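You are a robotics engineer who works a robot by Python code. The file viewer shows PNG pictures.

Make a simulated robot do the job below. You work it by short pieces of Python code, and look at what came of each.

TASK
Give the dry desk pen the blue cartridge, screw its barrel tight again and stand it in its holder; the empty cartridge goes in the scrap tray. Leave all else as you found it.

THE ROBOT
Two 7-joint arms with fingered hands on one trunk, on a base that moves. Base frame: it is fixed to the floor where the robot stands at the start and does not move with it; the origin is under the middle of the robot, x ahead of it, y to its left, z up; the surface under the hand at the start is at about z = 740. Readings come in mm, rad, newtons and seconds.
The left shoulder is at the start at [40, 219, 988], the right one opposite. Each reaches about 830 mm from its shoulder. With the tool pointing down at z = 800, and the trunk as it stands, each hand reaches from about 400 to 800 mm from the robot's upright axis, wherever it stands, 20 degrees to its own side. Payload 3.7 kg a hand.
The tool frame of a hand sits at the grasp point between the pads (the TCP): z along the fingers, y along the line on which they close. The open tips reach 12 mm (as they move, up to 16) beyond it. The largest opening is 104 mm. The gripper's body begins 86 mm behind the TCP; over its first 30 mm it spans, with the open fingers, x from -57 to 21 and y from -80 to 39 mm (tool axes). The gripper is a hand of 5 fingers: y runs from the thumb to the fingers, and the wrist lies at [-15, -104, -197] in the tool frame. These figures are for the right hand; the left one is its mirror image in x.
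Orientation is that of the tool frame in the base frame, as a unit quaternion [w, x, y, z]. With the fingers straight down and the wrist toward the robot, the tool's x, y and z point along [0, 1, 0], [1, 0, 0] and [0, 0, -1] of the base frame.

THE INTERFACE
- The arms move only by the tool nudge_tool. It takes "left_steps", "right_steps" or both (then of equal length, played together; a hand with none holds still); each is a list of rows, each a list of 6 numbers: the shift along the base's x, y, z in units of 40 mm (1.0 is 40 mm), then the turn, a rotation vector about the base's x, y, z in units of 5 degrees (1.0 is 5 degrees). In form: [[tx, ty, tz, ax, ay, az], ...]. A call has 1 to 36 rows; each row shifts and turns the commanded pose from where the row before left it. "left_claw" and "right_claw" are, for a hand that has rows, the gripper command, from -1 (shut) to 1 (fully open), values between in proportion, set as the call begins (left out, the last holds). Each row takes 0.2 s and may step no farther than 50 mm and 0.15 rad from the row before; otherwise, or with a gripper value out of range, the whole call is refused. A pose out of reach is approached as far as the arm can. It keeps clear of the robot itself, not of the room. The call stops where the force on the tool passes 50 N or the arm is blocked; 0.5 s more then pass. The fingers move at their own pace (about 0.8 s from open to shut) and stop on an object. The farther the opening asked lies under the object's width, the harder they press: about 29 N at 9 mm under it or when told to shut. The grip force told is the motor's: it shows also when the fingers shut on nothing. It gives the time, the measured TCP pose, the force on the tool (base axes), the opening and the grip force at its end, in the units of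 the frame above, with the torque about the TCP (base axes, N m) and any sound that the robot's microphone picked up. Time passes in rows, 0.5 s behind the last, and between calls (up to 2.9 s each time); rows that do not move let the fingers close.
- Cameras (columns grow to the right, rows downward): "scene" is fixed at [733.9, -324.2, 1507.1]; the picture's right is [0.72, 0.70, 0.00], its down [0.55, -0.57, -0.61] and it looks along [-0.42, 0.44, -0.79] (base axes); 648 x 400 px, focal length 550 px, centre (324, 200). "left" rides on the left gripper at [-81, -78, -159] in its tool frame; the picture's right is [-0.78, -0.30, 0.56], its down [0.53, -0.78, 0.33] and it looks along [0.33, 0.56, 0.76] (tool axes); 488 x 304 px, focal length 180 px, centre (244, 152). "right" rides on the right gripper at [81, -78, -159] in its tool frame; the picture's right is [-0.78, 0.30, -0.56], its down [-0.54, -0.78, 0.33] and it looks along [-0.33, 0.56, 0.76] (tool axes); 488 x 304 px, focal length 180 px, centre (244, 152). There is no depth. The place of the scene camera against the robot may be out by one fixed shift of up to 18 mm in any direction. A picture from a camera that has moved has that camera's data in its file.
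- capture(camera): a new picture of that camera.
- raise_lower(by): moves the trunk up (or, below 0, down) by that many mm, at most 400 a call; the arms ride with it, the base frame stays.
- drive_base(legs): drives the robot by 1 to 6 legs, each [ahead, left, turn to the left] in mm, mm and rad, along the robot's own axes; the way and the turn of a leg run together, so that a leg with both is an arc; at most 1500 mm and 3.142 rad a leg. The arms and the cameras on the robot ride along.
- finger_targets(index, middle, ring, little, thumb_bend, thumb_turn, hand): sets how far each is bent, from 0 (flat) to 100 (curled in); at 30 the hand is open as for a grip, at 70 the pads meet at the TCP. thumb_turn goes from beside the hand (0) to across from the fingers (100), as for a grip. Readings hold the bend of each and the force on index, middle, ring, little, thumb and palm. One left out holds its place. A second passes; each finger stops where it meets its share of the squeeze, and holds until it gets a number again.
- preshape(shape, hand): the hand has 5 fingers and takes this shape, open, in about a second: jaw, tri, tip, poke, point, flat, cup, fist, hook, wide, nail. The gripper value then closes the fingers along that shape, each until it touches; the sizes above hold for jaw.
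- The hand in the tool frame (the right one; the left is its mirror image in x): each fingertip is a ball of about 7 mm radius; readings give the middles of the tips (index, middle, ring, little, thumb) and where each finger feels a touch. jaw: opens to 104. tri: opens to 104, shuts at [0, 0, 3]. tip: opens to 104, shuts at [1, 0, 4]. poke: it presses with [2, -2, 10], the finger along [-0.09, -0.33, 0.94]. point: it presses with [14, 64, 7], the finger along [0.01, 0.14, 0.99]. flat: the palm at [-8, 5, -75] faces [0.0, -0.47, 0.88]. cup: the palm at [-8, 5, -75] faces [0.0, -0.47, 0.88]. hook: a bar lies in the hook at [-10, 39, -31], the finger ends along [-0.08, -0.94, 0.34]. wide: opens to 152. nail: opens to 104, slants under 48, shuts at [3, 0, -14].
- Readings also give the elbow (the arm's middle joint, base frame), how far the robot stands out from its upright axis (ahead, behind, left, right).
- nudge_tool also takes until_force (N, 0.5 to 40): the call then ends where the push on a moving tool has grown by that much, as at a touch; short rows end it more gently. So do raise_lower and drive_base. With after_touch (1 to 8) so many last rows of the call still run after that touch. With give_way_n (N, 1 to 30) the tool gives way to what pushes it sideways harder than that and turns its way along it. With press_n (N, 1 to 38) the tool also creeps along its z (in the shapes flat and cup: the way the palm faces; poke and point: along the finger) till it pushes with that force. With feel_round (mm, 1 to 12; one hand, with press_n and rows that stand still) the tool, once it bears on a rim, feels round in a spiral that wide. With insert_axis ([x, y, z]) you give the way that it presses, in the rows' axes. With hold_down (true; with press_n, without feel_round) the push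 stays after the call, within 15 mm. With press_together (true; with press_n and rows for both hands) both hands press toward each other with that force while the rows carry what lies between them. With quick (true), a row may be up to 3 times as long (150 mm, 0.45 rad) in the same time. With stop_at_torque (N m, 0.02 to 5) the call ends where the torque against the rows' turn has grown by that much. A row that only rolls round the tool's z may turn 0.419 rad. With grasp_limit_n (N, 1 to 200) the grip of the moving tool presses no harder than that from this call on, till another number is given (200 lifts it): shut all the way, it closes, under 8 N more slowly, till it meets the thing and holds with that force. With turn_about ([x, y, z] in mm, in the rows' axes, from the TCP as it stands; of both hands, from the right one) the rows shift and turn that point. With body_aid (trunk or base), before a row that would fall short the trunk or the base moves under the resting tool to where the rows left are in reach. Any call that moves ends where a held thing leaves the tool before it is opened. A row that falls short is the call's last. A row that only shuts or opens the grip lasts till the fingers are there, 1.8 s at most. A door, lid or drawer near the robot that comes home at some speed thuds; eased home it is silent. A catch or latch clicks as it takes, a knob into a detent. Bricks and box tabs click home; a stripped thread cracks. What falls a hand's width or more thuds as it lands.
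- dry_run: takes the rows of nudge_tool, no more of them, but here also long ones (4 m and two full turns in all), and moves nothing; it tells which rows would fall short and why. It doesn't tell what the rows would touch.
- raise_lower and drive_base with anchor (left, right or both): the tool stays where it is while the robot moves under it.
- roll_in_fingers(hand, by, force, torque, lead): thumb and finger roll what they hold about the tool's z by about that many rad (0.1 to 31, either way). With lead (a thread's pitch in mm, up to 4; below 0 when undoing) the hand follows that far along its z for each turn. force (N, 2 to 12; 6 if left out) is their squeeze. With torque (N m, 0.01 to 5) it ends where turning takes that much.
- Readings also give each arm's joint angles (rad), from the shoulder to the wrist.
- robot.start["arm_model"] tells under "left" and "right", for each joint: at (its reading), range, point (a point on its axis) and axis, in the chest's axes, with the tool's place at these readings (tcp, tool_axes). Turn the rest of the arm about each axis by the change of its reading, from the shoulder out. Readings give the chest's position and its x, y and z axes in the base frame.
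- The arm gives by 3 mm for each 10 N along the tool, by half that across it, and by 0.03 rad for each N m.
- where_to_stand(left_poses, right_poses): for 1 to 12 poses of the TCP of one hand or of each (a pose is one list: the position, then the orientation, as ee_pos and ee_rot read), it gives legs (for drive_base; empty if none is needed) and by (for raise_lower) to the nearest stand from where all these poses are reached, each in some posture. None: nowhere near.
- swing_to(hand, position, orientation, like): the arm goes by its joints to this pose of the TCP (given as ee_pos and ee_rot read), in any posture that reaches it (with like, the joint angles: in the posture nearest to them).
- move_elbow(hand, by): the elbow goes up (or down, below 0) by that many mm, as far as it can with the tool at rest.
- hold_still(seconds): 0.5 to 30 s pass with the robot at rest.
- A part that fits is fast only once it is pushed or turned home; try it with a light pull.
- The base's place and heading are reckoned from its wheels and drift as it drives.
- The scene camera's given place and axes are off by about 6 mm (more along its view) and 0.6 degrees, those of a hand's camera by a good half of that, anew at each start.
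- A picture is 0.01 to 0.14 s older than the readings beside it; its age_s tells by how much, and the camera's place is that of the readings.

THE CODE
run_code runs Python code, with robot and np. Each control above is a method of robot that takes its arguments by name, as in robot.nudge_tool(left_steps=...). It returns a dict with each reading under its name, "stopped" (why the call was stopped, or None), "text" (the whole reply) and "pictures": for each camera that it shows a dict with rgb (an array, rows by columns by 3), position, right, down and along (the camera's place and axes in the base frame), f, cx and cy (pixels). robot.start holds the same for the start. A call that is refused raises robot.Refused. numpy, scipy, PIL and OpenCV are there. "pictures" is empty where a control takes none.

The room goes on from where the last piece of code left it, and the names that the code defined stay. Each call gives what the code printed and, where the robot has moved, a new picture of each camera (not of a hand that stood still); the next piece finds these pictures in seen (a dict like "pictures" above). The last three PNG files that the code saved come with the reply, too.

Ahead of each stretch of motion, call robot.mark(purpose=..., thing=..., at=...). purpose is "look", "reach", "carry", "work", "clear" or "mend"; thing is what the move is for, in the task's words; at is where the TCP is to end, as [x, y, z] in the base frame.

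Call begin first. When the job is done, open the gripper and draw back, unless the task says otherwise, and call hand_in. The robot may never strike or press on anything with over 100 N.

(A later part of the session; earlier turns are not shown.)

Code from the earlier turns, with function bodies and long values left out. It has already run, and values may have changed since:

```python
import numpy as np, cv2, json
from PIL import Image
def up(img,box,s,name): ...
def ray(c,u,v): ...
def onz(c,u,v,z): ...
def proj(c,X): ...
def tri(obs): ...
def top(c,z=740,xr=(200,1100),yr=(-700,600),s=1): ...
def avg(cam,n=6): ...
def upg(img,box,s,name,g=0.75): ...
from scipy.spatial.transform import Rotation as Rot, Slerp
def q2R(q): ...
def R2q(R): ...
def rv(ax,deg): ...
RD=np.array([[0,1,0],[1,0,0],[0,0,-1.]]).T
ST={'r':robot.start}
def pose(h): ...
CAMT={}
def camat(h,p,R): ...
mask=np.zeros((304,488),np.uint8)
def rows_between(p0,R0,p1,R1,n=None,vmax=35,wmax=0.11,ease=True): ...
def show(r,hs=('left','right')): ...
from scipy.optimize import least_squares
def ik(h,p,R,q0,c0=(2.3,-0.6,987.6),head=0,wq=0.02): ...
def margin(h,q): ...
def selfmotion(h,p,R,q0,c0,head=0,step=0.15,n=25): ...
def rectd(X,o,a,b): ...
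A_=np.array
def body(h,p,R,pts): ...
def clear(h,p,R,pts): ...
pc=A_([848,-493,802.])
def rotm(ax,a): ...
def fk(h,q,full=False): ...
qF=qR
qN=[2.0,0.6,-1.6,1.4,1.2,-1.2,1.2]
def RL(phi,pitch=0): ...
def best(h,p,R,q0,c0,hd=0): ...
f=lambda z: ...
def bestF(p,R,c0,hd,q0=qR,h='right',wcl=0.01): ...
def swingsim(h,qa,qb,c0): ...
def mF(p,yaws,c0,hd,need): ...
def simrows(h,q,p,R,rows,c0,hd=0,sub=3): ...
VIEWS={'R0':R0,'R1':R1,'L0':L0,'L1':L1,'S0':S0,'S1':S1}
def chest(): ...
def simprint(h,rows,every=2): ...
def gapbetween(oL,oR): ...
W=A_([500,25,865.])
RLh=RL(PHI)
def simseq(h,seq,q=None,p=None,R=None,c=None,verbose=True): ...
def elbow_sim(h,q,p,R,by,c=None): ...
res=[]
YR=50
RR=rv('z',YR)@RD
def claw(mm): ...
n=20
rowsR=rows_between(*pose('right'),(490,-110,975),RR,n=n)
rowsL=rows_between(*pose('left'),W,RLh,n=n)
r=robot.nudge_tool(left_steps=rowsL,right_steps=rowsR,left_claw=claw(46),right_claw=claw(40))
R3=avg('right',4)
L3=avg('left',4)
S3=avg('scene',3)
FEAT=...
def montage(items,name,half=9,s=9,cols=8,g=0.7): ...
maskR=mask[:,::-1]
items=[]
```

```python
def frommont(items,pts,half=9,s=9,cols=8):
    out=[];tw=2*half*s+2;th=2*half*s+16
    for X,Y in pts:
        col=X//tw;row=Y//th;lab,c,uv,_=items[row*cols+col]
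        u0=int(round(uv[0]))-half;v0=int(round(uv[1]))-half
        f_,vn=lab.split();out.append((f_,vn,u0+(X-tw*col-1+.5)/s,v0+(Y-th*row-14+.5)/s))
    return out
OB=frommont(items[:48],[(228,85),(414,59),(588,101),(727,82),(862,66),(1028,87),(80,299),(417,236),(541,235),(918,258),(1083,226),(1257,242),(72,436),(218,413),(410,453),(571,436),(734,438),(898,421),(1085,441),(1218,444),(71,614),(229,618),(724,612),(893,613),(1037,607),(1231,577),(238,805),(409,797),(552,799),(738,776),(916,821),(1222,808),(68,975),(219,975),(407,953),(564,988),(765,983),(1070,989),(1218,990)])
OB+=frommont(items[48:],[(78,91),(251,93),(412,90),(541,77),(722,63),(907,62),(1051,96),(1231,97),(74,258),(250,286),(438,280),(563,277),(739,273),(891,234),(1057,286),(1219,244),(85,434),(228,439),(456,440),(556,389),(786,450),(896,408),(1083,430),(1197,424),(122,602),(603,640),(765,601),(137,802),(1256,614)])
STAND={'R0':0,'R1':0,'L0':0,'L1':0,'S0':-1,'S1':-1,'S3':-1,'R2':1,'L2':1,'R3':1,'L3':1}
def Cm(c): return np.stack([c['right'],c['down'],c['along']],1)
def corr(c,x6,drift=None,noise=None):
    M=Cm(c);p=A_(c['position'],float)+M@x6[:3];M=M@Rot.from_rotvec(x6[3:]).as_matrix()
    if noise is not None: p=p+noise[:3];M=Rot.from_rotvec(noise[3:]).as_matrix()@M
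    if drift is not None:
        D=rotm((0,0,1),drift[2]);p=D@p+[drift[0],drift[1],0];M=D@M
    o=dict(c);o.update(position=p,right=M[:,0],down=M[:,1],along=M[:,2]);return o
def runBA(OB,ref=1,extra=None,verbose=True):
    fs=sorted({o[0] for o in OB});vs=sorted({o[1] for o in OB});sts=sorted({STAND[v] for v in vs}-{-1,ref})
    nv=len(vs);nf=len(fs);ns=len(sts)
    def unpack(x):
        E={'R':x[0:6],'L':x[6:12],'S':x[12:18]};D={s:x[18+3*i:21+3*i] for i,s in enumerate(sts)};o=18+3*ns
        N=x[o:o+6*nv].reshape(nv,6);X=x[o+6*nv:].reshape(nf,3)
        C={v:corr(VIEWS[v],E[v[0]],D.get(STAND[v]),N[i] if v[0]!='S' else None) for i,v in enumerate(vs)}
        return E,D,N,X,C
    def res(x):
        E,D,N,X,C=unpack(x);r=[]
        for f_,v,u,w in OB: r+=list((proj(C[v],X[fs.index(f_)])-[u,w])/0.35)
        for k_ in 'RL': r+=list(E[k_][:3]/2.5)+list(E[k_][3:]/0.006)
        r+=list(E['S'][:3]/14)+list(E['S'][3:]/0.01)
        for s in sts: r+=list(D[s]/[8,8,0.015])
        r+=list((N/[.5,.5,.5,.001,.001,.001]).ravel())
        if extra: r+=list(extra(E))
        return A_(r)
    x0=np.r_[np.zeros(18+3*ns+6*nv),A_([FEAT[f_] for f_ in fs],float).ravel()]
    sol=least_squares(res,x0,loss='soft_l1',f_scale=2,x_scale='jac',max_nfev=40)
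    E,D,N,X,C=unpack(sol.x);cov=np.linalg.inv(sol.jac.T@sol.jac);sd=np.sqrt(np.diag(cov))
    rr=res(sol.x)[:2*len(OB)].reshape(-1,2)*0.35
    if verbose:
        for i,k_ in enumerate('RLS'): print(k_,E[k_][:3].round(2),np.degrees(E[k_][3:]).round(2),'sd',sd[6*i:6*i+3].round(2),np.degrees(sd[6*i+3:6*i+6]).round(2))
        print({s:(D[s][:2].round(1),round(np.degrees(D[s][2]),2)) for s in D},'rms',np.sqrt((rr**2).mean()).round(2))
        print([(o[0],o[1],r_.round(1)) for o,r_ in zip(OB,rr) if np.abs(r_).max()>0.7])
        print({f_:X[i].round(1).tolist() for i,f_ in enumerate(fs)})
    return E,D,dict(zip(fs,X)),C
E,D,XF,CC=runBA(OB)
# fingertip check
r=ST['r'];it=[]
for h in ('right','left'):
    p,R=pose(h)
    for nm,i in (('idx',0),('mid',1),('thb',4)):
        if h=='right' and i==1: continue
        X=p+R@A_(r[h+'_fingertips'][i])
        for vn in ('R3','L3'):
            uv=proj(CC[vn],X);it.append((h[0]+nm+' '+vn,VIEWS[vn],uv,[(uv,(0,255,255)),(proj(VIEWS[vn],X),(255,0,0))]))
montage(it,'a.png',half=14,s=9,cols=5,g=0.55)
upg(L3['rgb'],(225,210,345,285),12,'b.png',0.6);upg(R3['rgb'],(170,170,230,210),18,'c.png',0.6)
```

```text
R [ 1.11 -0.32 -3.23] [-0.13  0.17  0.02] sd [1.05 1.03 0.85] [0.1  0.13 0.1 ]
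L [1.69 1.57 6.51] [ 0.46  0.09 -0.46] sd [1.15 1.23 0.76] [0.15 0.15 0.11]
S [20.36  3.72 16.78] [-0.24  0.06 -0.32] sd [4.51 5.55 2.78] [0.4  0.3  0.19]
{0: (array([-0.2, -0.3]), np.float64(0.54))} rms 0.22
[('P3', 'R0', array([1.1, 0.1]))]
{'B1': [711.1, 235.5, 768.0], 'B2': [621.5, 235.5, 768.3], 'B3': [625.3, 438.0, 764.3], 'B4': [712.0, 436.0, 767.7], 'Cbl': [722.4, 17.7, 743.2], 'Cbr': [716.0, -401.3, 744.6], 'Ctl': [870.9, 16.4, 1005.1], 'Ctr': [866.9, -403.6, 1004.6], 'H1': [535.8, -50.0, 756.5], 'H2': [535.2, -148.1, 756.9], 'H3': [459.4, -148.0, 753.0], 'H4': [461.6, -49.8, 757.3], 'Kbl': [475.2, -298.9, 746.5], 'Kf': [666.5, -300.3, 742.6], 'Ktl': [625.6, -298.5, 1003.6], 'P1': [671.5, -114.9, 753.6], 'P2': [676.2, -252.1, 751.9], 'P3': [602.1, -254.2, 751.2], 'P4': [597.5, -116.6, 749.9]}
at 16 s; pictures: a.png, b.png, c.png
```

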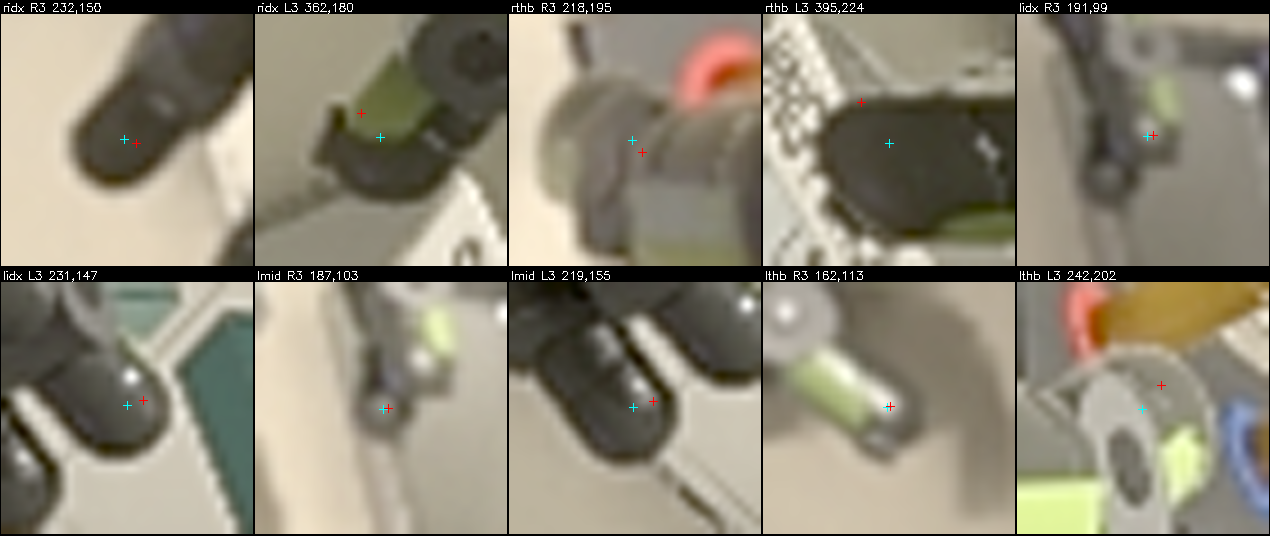

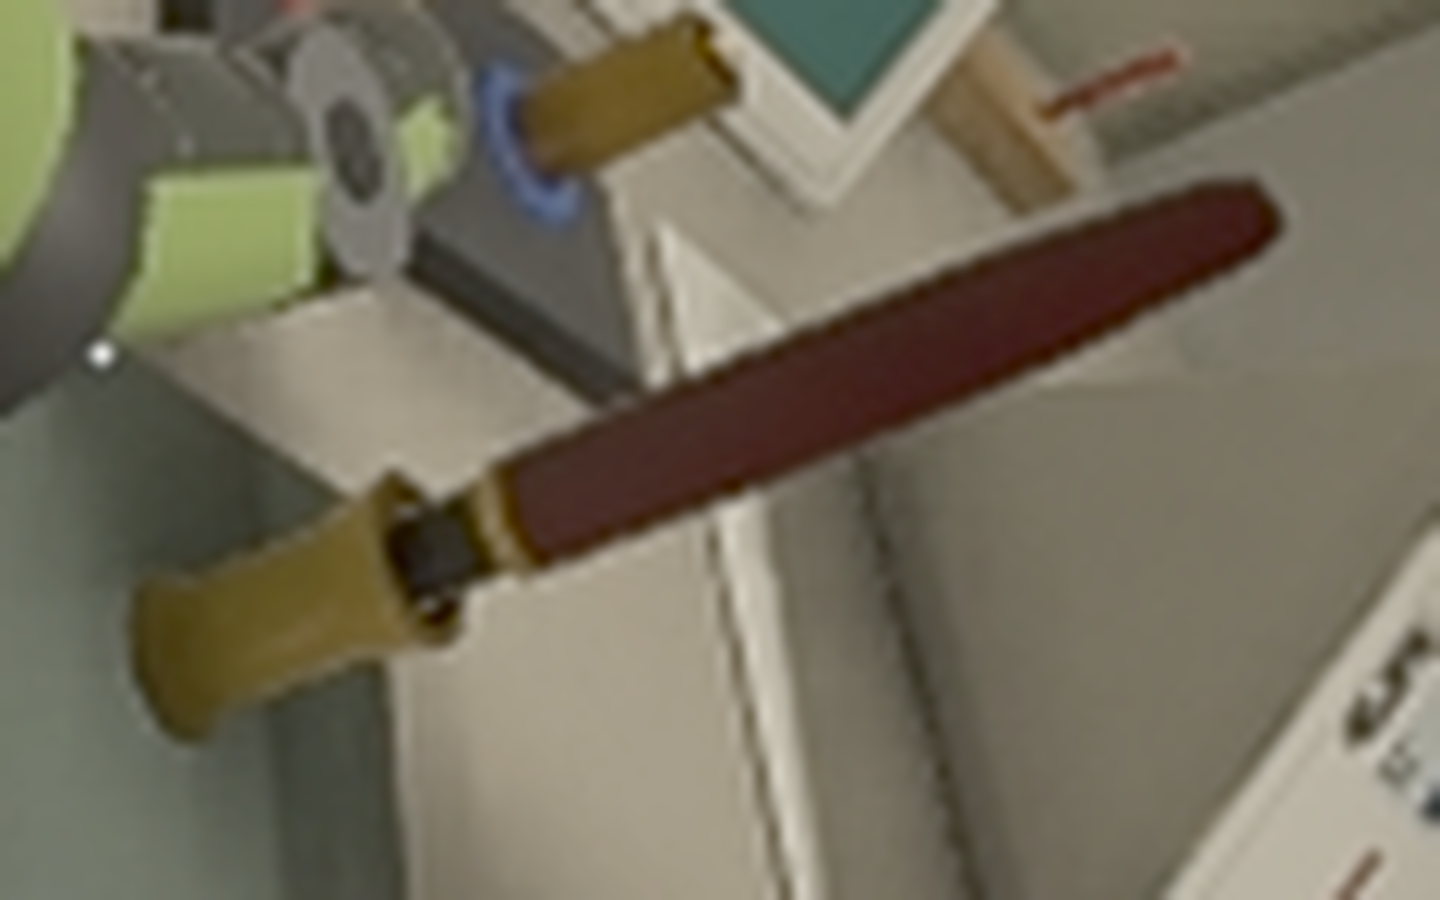

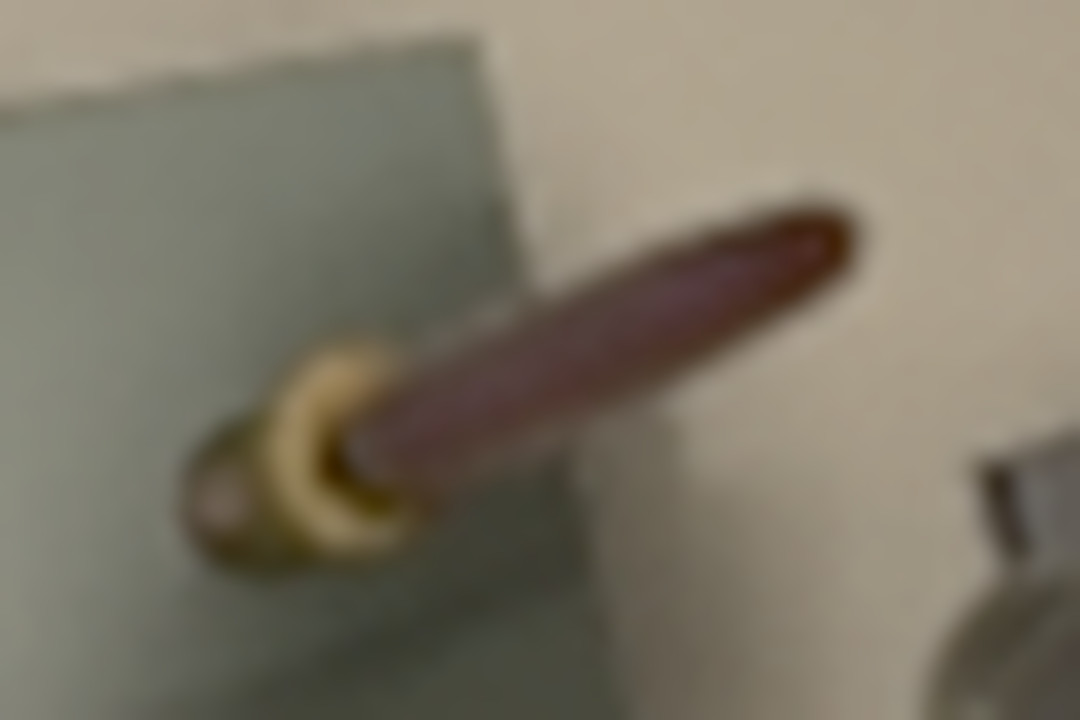

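```python
FEAT.update(pen=(495,-100,912),ring=(497,-100,795),foot=(497,-100,756))
OB+=[('pen','L3',225+1265/12,210+203/12),('pen','R3',170+820/18,170+240/18),('pen','S0',240+390/7,260+168/7),('pen','R0',49+(234-165)/9,65+(815-726)/9),
 ('ring','L3',225+420/12,210+558/12),('ring','R3',170+368/18,170+447/18),('ring','S0',240+408/7,260+443/7),('ring','R0',237/3.2,396/3.2),('ring','L0',1463/3.2,512/3.2),
 ('foot','L3',225+170/12,210+660/12),('foot','R3',170+268/18,170+492/18),('foot','S0',240+416/7,260+520/7)]
r3=dict(ST['r'])
def tipX(r,h,i): return A_(r[h+'_ee_pos'])+q2R(r[h+'_ee_rot'])@A_(r[h+'_fingertips'][i])
TIPOBS=[('R3',tipX(r3,'right',0),232+(115-1)/9,150+(145-14)/9),('L3',tipX(r3,'left',0),231+(120-1)/9,147+(407-282)/9),('L3',tipX(r3,'left',1),219+(626-509)/9,155+(416-282)/9),
 ('L3',tipX(r3,'right',4),395+(880-763)/9,224+(158-14)/9),('L3',tipX(r3,'right',0),362+(385-255)/9,180+(143-14)/9),('R3',tipX(r3,'left',4),162+(888-763)/9,113+(412-282)/9),('R3',tipX(r3,'left',1),187+(383-255)/9,103+(408-282)/9)]
def extra(E): return np.concatenate([(proj(corr(VIEWS[v],E[v[0]]),X)-[u,w])/0.9 for v,X,u,w in TIPOBS])
E,D,XF,CC=runBA(OB,extra=extra);print(extra(E).round(1))
c=CC['L3']
def width(c,a,b,X):
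    # diameter from two silhouette points a,b of a body of revolution at X
    pa,da=ray(c,*a);pb,db=ray(c,*b);return np.linalg.norm(X-pa)*np.linalg.norm(np.cross(da,db))
def zon(c,uv,X):
    p,d=ray(c,*uv);t=((X-p)[:2]@d[:2])/(d[:2]@d[:2]);return p+d*t
f=lambda x,y:(225+x/12,210+y/12)
for nm,a,b in [('ring',(392,470),(450,645)),('tube',(260,545),(305,680)),('section',(440,505),(470,588)),('band',(490,465),(528,572)),('barrel low',(600,422),(640,530)),('barrel mid',(800,335),(845,452)),('b',(980,255),(1030,365)),('b',(1100,212),(1140,305)),('b',(1200,182),(1232,258))]:
    m=(A_(f(*a))+f(*b))/2;X=zon(c,m,XF['ring']);print(nm,X.round(1),round(width(c,f(*a),f(*b),X),1))
```

```text
R [ 1.83 -0.77 -3.43] [-0.14  0.12  0.07] sd [0.81 0.74 0.77] [0.09 0.12 0.09]
L [2.   0.48 6.46] [ 0.4   0.1  -0.45] sd [0.78 0.76 0.64] [0.13 0.14 0.1 ]
S [22.37 -5.35 17.53] [-0.79  0.   -0.12] sd [2.96 3.15 2.31] [0.24 0.21 0.15]
{0: (array([-0.4,  0.7]), np.float64(0.51))} rms 0.26
[('P3', 'R0', array([1.1, 0.2])), ('ring', 'R0', array([ 0.3, -1. ]))]
{'B1': [711.7, 235.7, 768.4], 'B2': [621.9, 235.7, 768.9], 'B3': [625.6, 437.6, 765.4], 'B4': [713.2, 437.6, 764.9], 'Cbl': [722.6, 18.1, 744.1], 'Cbr': [715.6, -400.8, 745.2], 'Ctl': [871.0, 16.2, 1005.5], 'Ctr': [866.7, -403.6, 1004.9], 'H1': [535.8, -49.4, 758.0], 'H2': [535.1, -147.2, 758.6], 'H3': [459.4, -147.3, 755.3], 'H4': [461.7, -49.2, 758.4], 'Kbl': [475.1, -298.0, 747.5], 'Kf': [666.2, -299.8, 743.4], 'Ktl': [625.4, -298.1, 1004.2], 'P1': [671.4, -114.4, 754.5], 'P2': [676.0, -251.5, 752.8], 'P3': [602.0, -253.7, 752.1], 'P4': [597.4, -116.0, 751.3], 'foot': [498.3, -98.1, 758.5], 'pen': [497.6, -97.1, 906.8], 'ring': [497.7, -98.3, 796.7]}
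[ 0.5 -0.2  0.6  0.4  0.7 -0.4  0.8 -1.4 -1.  -0.1 -0.5 -0.2 -0.4  0.4]
ring [497.9 -98.1 797.7] 19.3
tube [498.1 -98.  776.6] 15.3
section [497.6 -98.3 802.6] 9.2
band [498.1 -98.  810.7] 11.7
barrel low [497.8 -98.2 826.3] 11.7
barrel mid [497.6 -98.3 853.3] 12.3
b [498.2 -98.  876.5] 11.5
b [498.4 -97.8 890.3] 9.5
b [498.3 -97.9 901.3] 7.6
at 16 s; pictures: none, as the robot has not moved
```

```python
def cal(c,h): return corr(c,E[h[0].upper()])
def onplane(c,uv,o,n):
    p,d=ray(c,*uv);return p+d*((o-p)@n)/(d@n)
p,R=pose('right');c=CC['L3']
upg(L3['rgb'],(360,140,488,260),9,'a.png',0.5)
for uv in [(1350,638),(1325,640),(1340,615),(1290,600),(1310,590),(1420,635)]:
    print(uv,(R.T@(onplane(c,A_(uv)/3.2,p+R@[-8,0,0],R[:,0])-p)).round(1))
im=np.array(Image.open('a.png'))
for z in range(-50,11,10):
    uv=(proj(c,p+R@[0,0,z])-[360,140])*9;cv2.circle(im,tuple(int(v) for v in uv),4,(255,255,0),-1)
Image.fromarray(im).save('a.png')
```

```text
(1350, 638) [ -8.    1.7 -31.9]
(1325, 640) [ -8.    4.1 -25.4]
(1340, 615) [ -8.    9.8 -33.7]
(1290, 600) [ -8.   20.6 -24.2]
(1310, 590) [ -8.  21. -31.]
(1420, 635) [ -8.   -5.3 -48.5]
at 16 s; pictures: a.png
```

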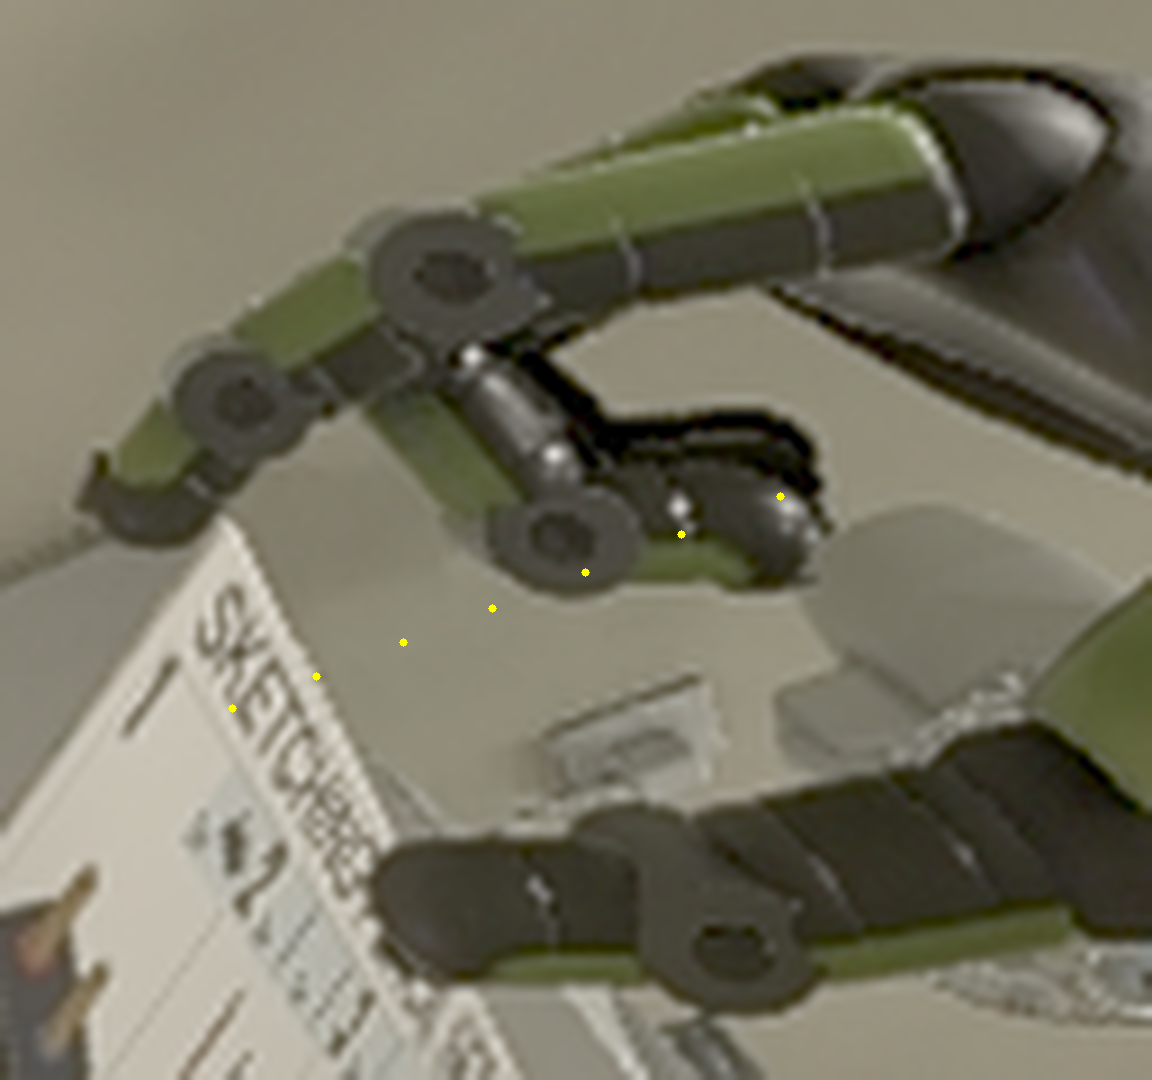

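```python
def rows_pts(p0,pts,R0=None,Rs=None):
    rows=[];p=A_(p0,float);R=R0
    for i,q in enumerate(pts):
        w=np.zeros(3)
        if Rs is not None: w=Rot.from_matrix(Rs[i]@R.T).as_rotvec();R=Rs[i]
        rows.append([float(v) for v in list((A_(q)-p)/40)+list(np.degrees(w)/5)]);p=A_(q,float)
    return rows
def bez(ctrl,n,ease=True):
    ctrl=A_(ctrl,float);ts=np.linspace(0,1,400)
    from math import comb
    m=len(ctrl)-1;B=sum(comb(m,i)*((1-ts)**(m-i)*ts**i)[:,None]*ctrl[i] for i in range(m+1))
    L=np.r_[0,np.cumsum(np.linalg.norm(np.diff(B,axis=0),axis=1))]
    s=np.arange(1,n+1)/n
    if ease: s=0.5*s+0.5*(3*s**2-2*s**3) if ease is True else 3*s**2-2*s**3
    return [A_([np.interp(k_*L[-1],L,B[:,j]) for j in range(3)]) for k_ in s]
def over(c,pts,box,s,name,g=0.6,cols=None):
    x0,y0,x1,y1=box
    im=cv2.resize((255*(c['rgb'][y0:y1,x0:x1]/255.)**g).astype(np.uint8),None,fx=s,fy=s,interpolation=cv2.INTER_LANCZOS4)
    for i,X in enumerate(pts):
        uv=(proj(c,X)-[x0,y0])*s;cv2.circle(im,tuple(int(round(v)) for v in uv),2,cols[i] if cols else (0,255,255),-1)
    Image.fromarray(im).save(name)
def snap(h,n=4): return cal(avg(h,n),h)
PEN=A_([497.7,-97.8,907.]);HOLD=A_([497.9,-98.2,797.])
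p,R=pose('right');tg=A_([PEN[0],PEN[1],890])-RR@[0.6,0,0]
pts=bez([p,[tg[0],tg[1],945],[tg[0],tg[1],930],tg],7)
robot.mark(purpose='reach',thing='desk pen',at=tg.tolist())
r=robot.nudge_tool(right_steps=rows_pts(p,pts),right_claw=claw(30));show(r,['right']);print(tg,r['right_fingertips'],r['right_joint angles'],r['right_elbow'])
cR=snap('right');cL=snap('left');p,R=pose('right')
ax=[p+R@[0.6,0,z] for z in range(-20,100,10)]
over(cR,ax,(195,160,275,220),14,'a.png');over(cL,ax,(245,195,365,275),10,'b.png')
```

```text
t 18.3 stopped None
right pos [499.0, -97.3, 891.3] rot [0.002, 0.341, 0.94, -0.001] F [0.2, -0.7, 0.3] T [-0.01, 0.02, -0.01] gap 28.4 gf 0.0 ff [0.1, 0.1, 0.0, 0.0, 0.1, 0.0]
   right joints allow a turn about the tool's z of [2.793, -3.316]
[498.15962667 -98.18567257 890.        ] [[0.9, 21.7, 4.1], [-9.0, -3.5, -47.0], [-25.2, -6.5, -55.3], [-36.4, -8.4, -61.4], [0.0, -22.6, 2.6]] [-0.771, 1.403, 1.25, 2.251, 1.58, -1.396, 0.302] [329.2, -423.7, 962.1]
at 18 s; pictures: scene, right, a.png, b.png
```

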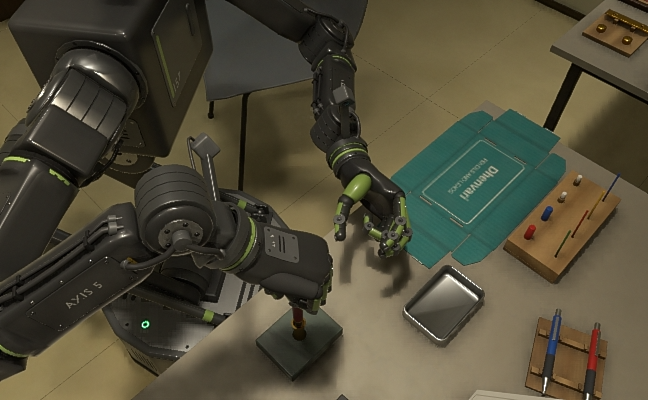

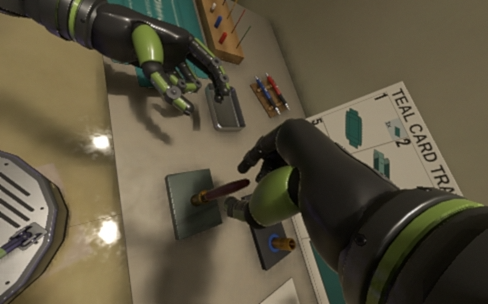

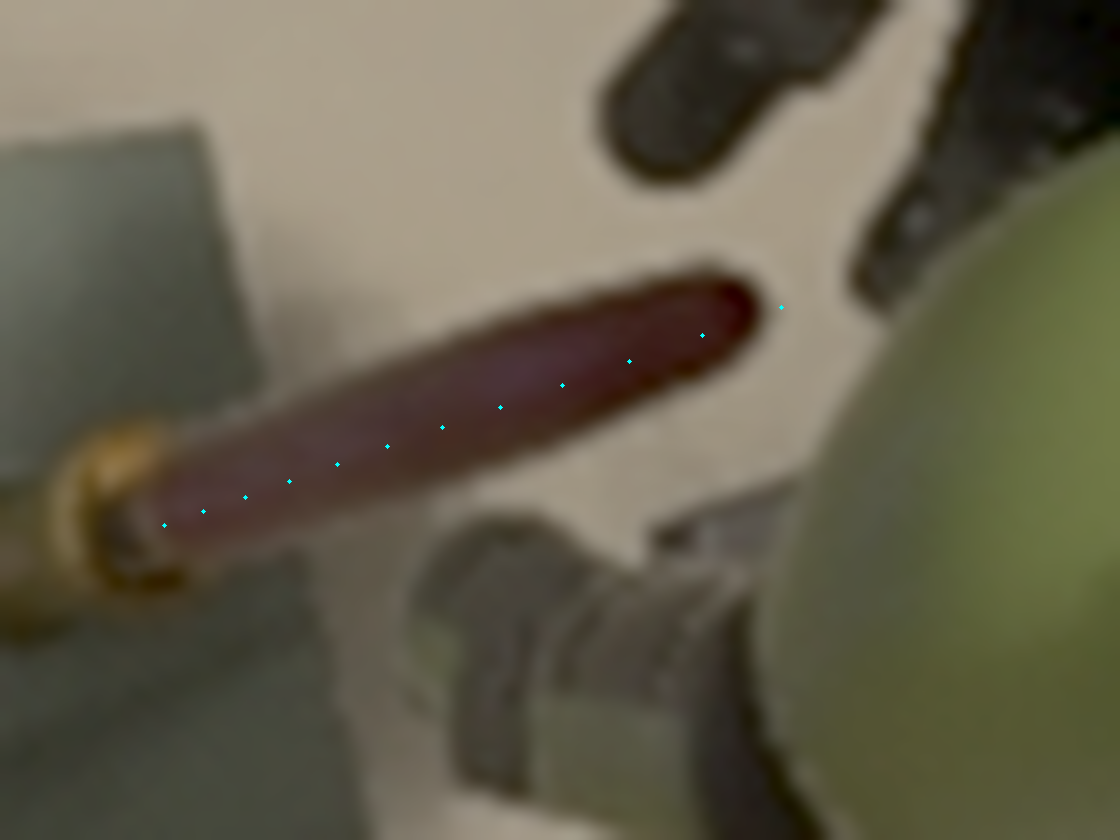

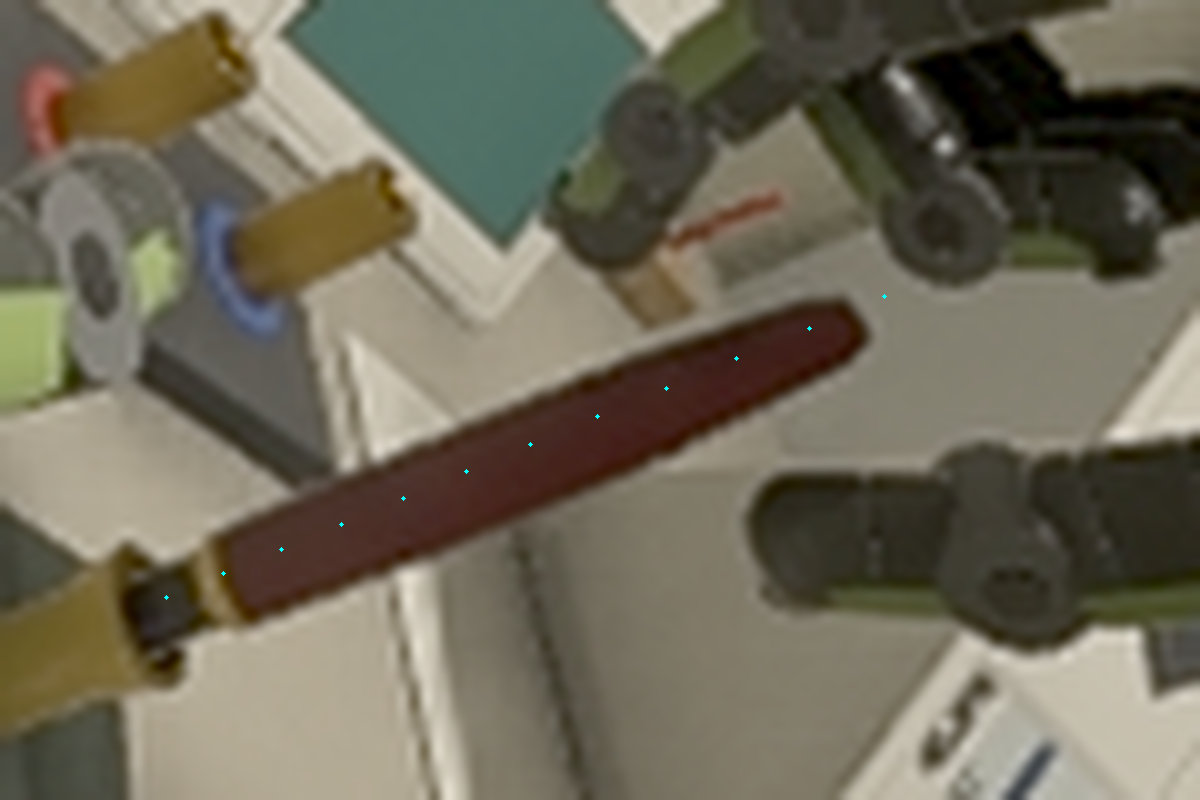

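```python
def fresh():
    r=robot.capture(camera='right')
    if 'right_ee_pos' in r: ST['r']={**ST['r'],**r}
    return r
r=fresh();print([k_ for k_ in r]);
for i in range(3):
    r=fresh();p,R=pose('right');c=r['pictures']['right'];print(p,r.get('right_ee_rot'),c['position'],(R.T@(c['position']-p)).round(2),(R.T@c['along']).round(4))
print(cR['position'],cR['along'])
VIEWS['R4']=avg('right',4);STAND['R4']=1
it=[]
for f_ in ['H1','H2','H3','H4','ring','pen','P3','P2','B1','B2','Ctl','Cbl','Kf']:
    c=cal(VIEWS['R4'],'right');uv=proj(c,XF[f_])
    if 0<uv[0]<488 and 0<uv[1]<304: it.append((f_+' R4',c,uv,[(uv,(0,255,255))]))
montage(it,'a.png');itR4=it
```

```text
['stopped', 'text', 'taken', 'pictures']
[499.  -97.3 891.3] None [ 385.9 -103.5 1049.5] [  82.12  -77.35 -158.53] [-0.335   0.5563  0.7605]
[499.  -97.3 891.3] None [ 385.9 -103.5 1049.5] [  82.12  -77.35 -158.53] [-0.335   0.5563  0.7605]
[499.  -97.3 891.3] None [ 385.9 -103.5 1049.5] [  82.12  -77.35 -158.53] [-0.335   0.5563  0.7605]
[ 385.2861732  -103.99563995 1053.38381217] [ 0.61747296  0.20669703 -0.75898061]
at 18 s; pictures: a.png
```

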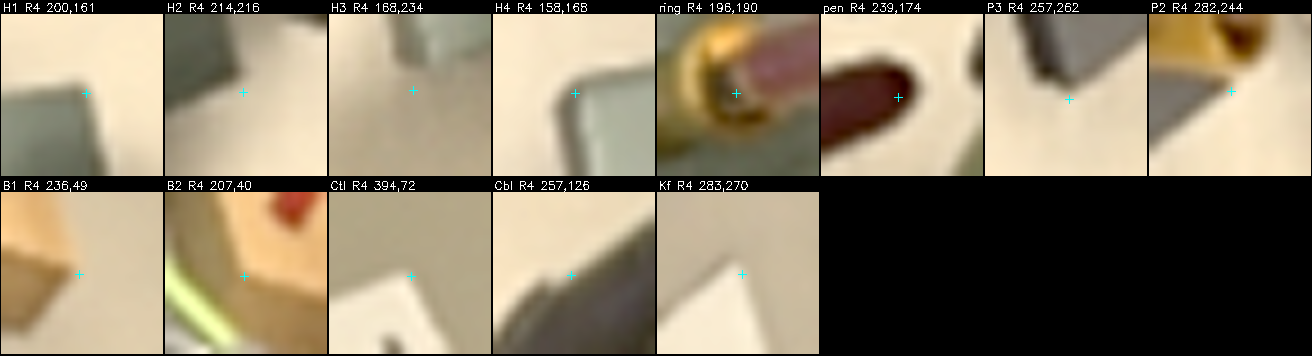

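```python
NOM={'right':dict(position=A_([81.3,-78.1,-158.9]),right=CAMT['right']['right'],down=CAMT['right']['down'],along=CAMT['right']['along']),
     'left':dict(position=A_([-81.3,-78.1,-158.9]),right=CAMT['left']['right'],down=CAMT['left']['down'],along=CAMT['left']['along'])}
def toolcam(h,rgb):
    c=dict(NOM[h],f=179.8,cx=244.,cy=152.,rgb=rgb);return cal(c,h)
def worldcam(h,rgb,pR=None):
    t=toolcam(h,rgb);p,R=pR or pose(h)
    return dict(t,position=p+R@t['position'],right=R@t['right'],down=R@t['down'],along=R@t['along'])
tc=toolcam('right',VIEWS['R4']['rgb'])
ft=A_(ST['r']['right_fingertips'])
over(tc,[A_([0.6,0,z]) for z in range(-20,100,10)]+[ft[0],ft[4]],(195,160,275,220),14,'a.png')
```

```text
at 18 s; pictures: a.png
```

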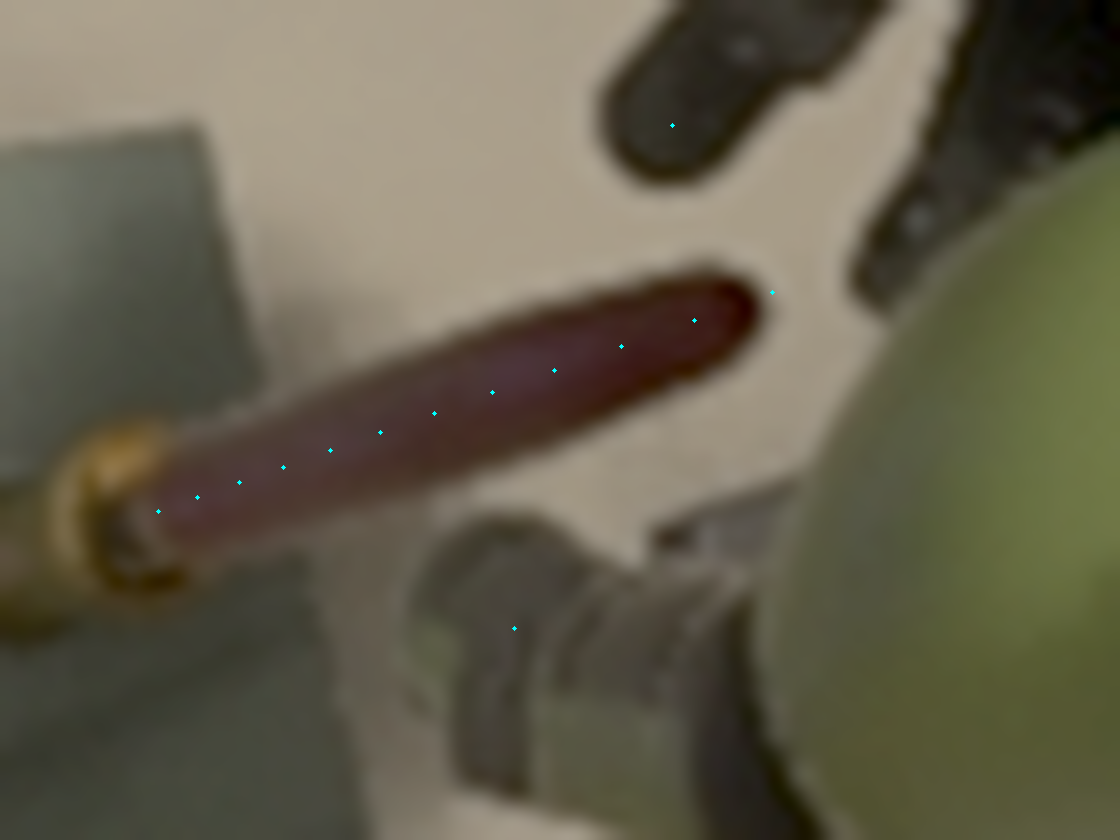

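```python
Z=[0,0,0,0,0,0]
r=robot.nudge_tool(right_steps=[Z,Z],right_claw=-1,grasp_limit_n=10);show(r,['right']);print(r['right_fingertips'])
if 6<r['right_finger_gap']<14:
    p,R=pose('right')
    robot.mark(purpose='carry',thing='desk pen',at=(p+[0,0,72]).tolist())
    r=robot.nudge_tool(right_steps=[[0,0,d/40,0,0,0] for d in (3,6,9,12,14,14,9,5)]);show(r,['right'])
cL=worldcam('left',avg('left')['rgb']);tc=toolcam('right',avg('right')['rgb']);p,R=pose('right')
over(tc,[A_([0.6,0,z]) for z in range(-20,140,10)],(180,160,275,225),12,'a.png');over(cL,[p+R@[0.6,0,z] for z in range(-20,140,10)],(250,170,430,285),8,'b.png')
```

```text
t 20.2 stopped None
right pos [499.1, -97.4, 891.2] rot [0.0, 0.343, 0.939, 0.0] F [-1.0, 0.1, 0.4] T [-0.01, -0.04, -0.03] gap 5.8 gf 10.2 ff [9.0, 0.0, 0.0, 0.0, 9.0, 0.1]
   left_mean force [0.06, 0.15, -0.12]
   right_mean force [-0.04, -0.21, 0.17]
   right_touch [[1.2, 4.5, 3.6], None, None, None, [-0.4, -5.6, 2.7]]
   right joints allow a turn about the tool's z of [2.793, -3.316]
[[1.7, 10.4, 3.2], [-8.9, -2.5, -54.6], [-23.9, -7.3, -62.2], [-36.0, -6.9, -68.3], [0.6, -11.1, 3.1]]
at 20 s; pictures: scene, right, a.png, b.png
```

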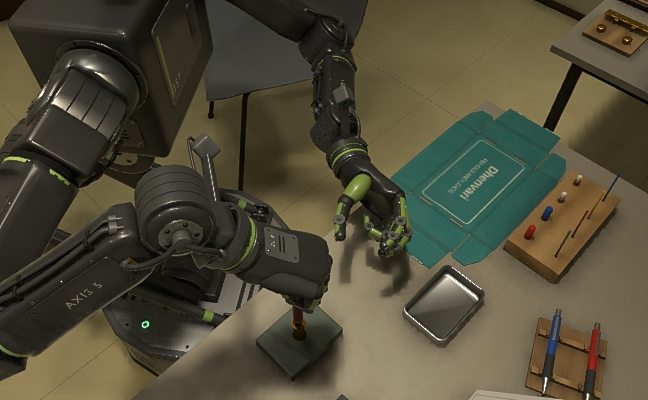

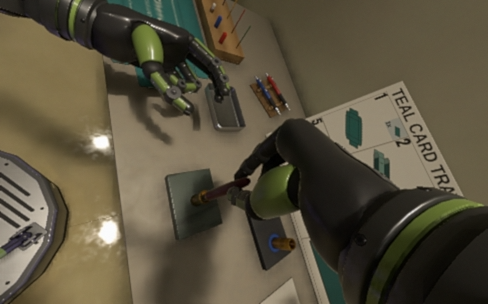

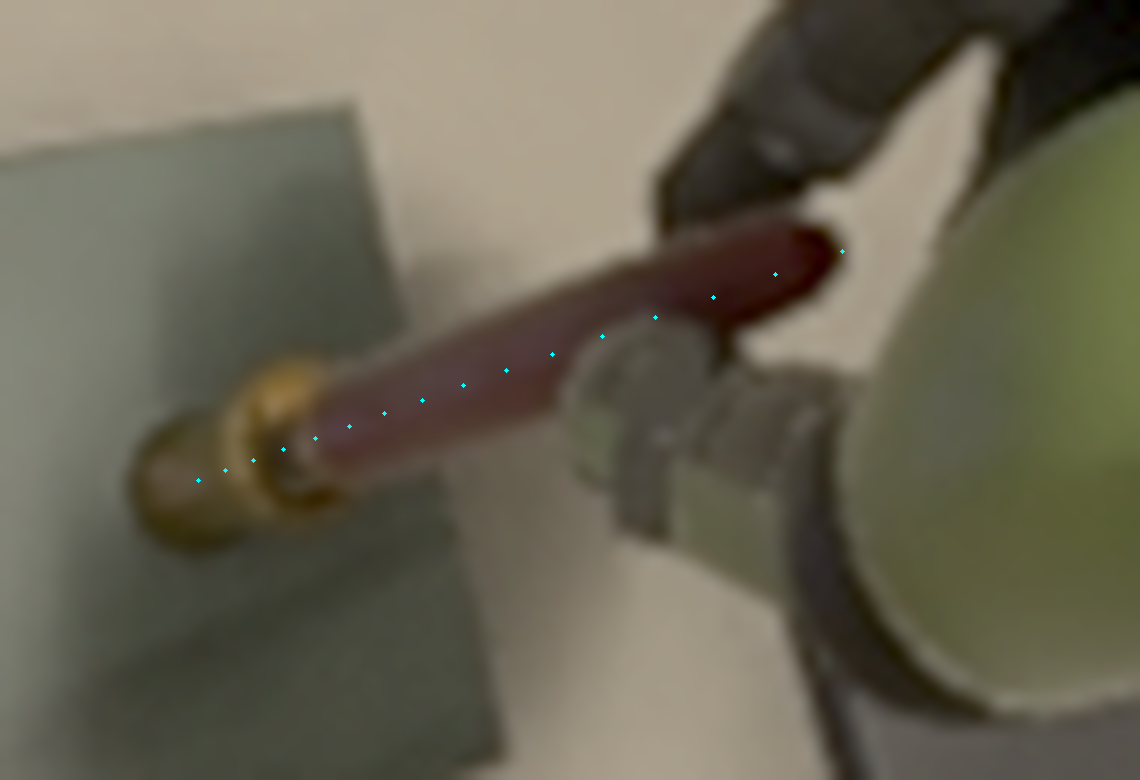

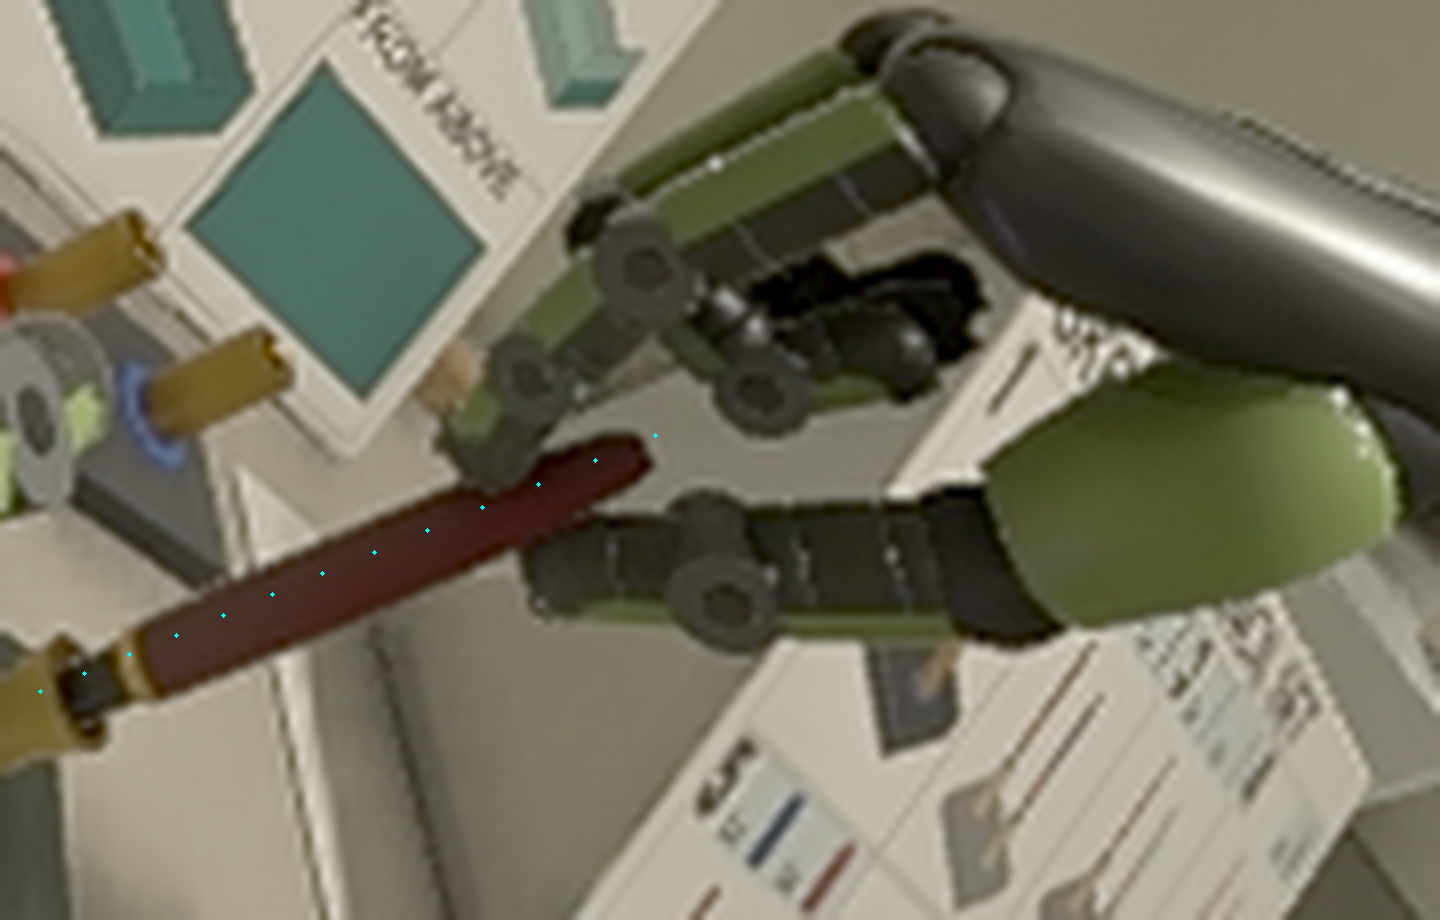

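```python
p,R=pose('right');PGRASP=p.copy()
robot.mark(purpose='carry',thing='desk pen',at=(p+[0,0,70]).tolist())
r=robot.nudge_tool(right_steps=[[0,0,d/40,0,0,0] for d in (3,6,9,12,14,13,9,4)]);show(r,['right'])
cL=worldcam('left',avg('left')['rgb']);tc=toolcam('right',avg('right')['rgb']);p,R=pose('right')
over(tc,[A_([0.6,0,z]) for z in range(-20,140,10)],(170,160,275,225),12,'a.png');over(cL,[p+R@[0.6,0,z] for z in range(-20,140,10)],(230,185,410,285),8,'b.png')
```

```text
t 22.1 stopped None
right pos [499.0, -98.5, 960.6] rot [0.001, 0.343, 0.939, 0.001] F [-0.7, 0.3, 0.4] T [0.01, 0.03, -0.01] gap 5.7 gf 10.6 ff [8.9, 0.0, 0.1, 0.1, 9.1, 0.0]
   right_touch [[1.4, 4.7, 4.1], None, None, None, [0.3, -5.6, 3.1]]
   right joints allow a turn about the tool's z of [2.793, -2.967]
at 22 s; pictures: scene, right, a.png, b.png
```

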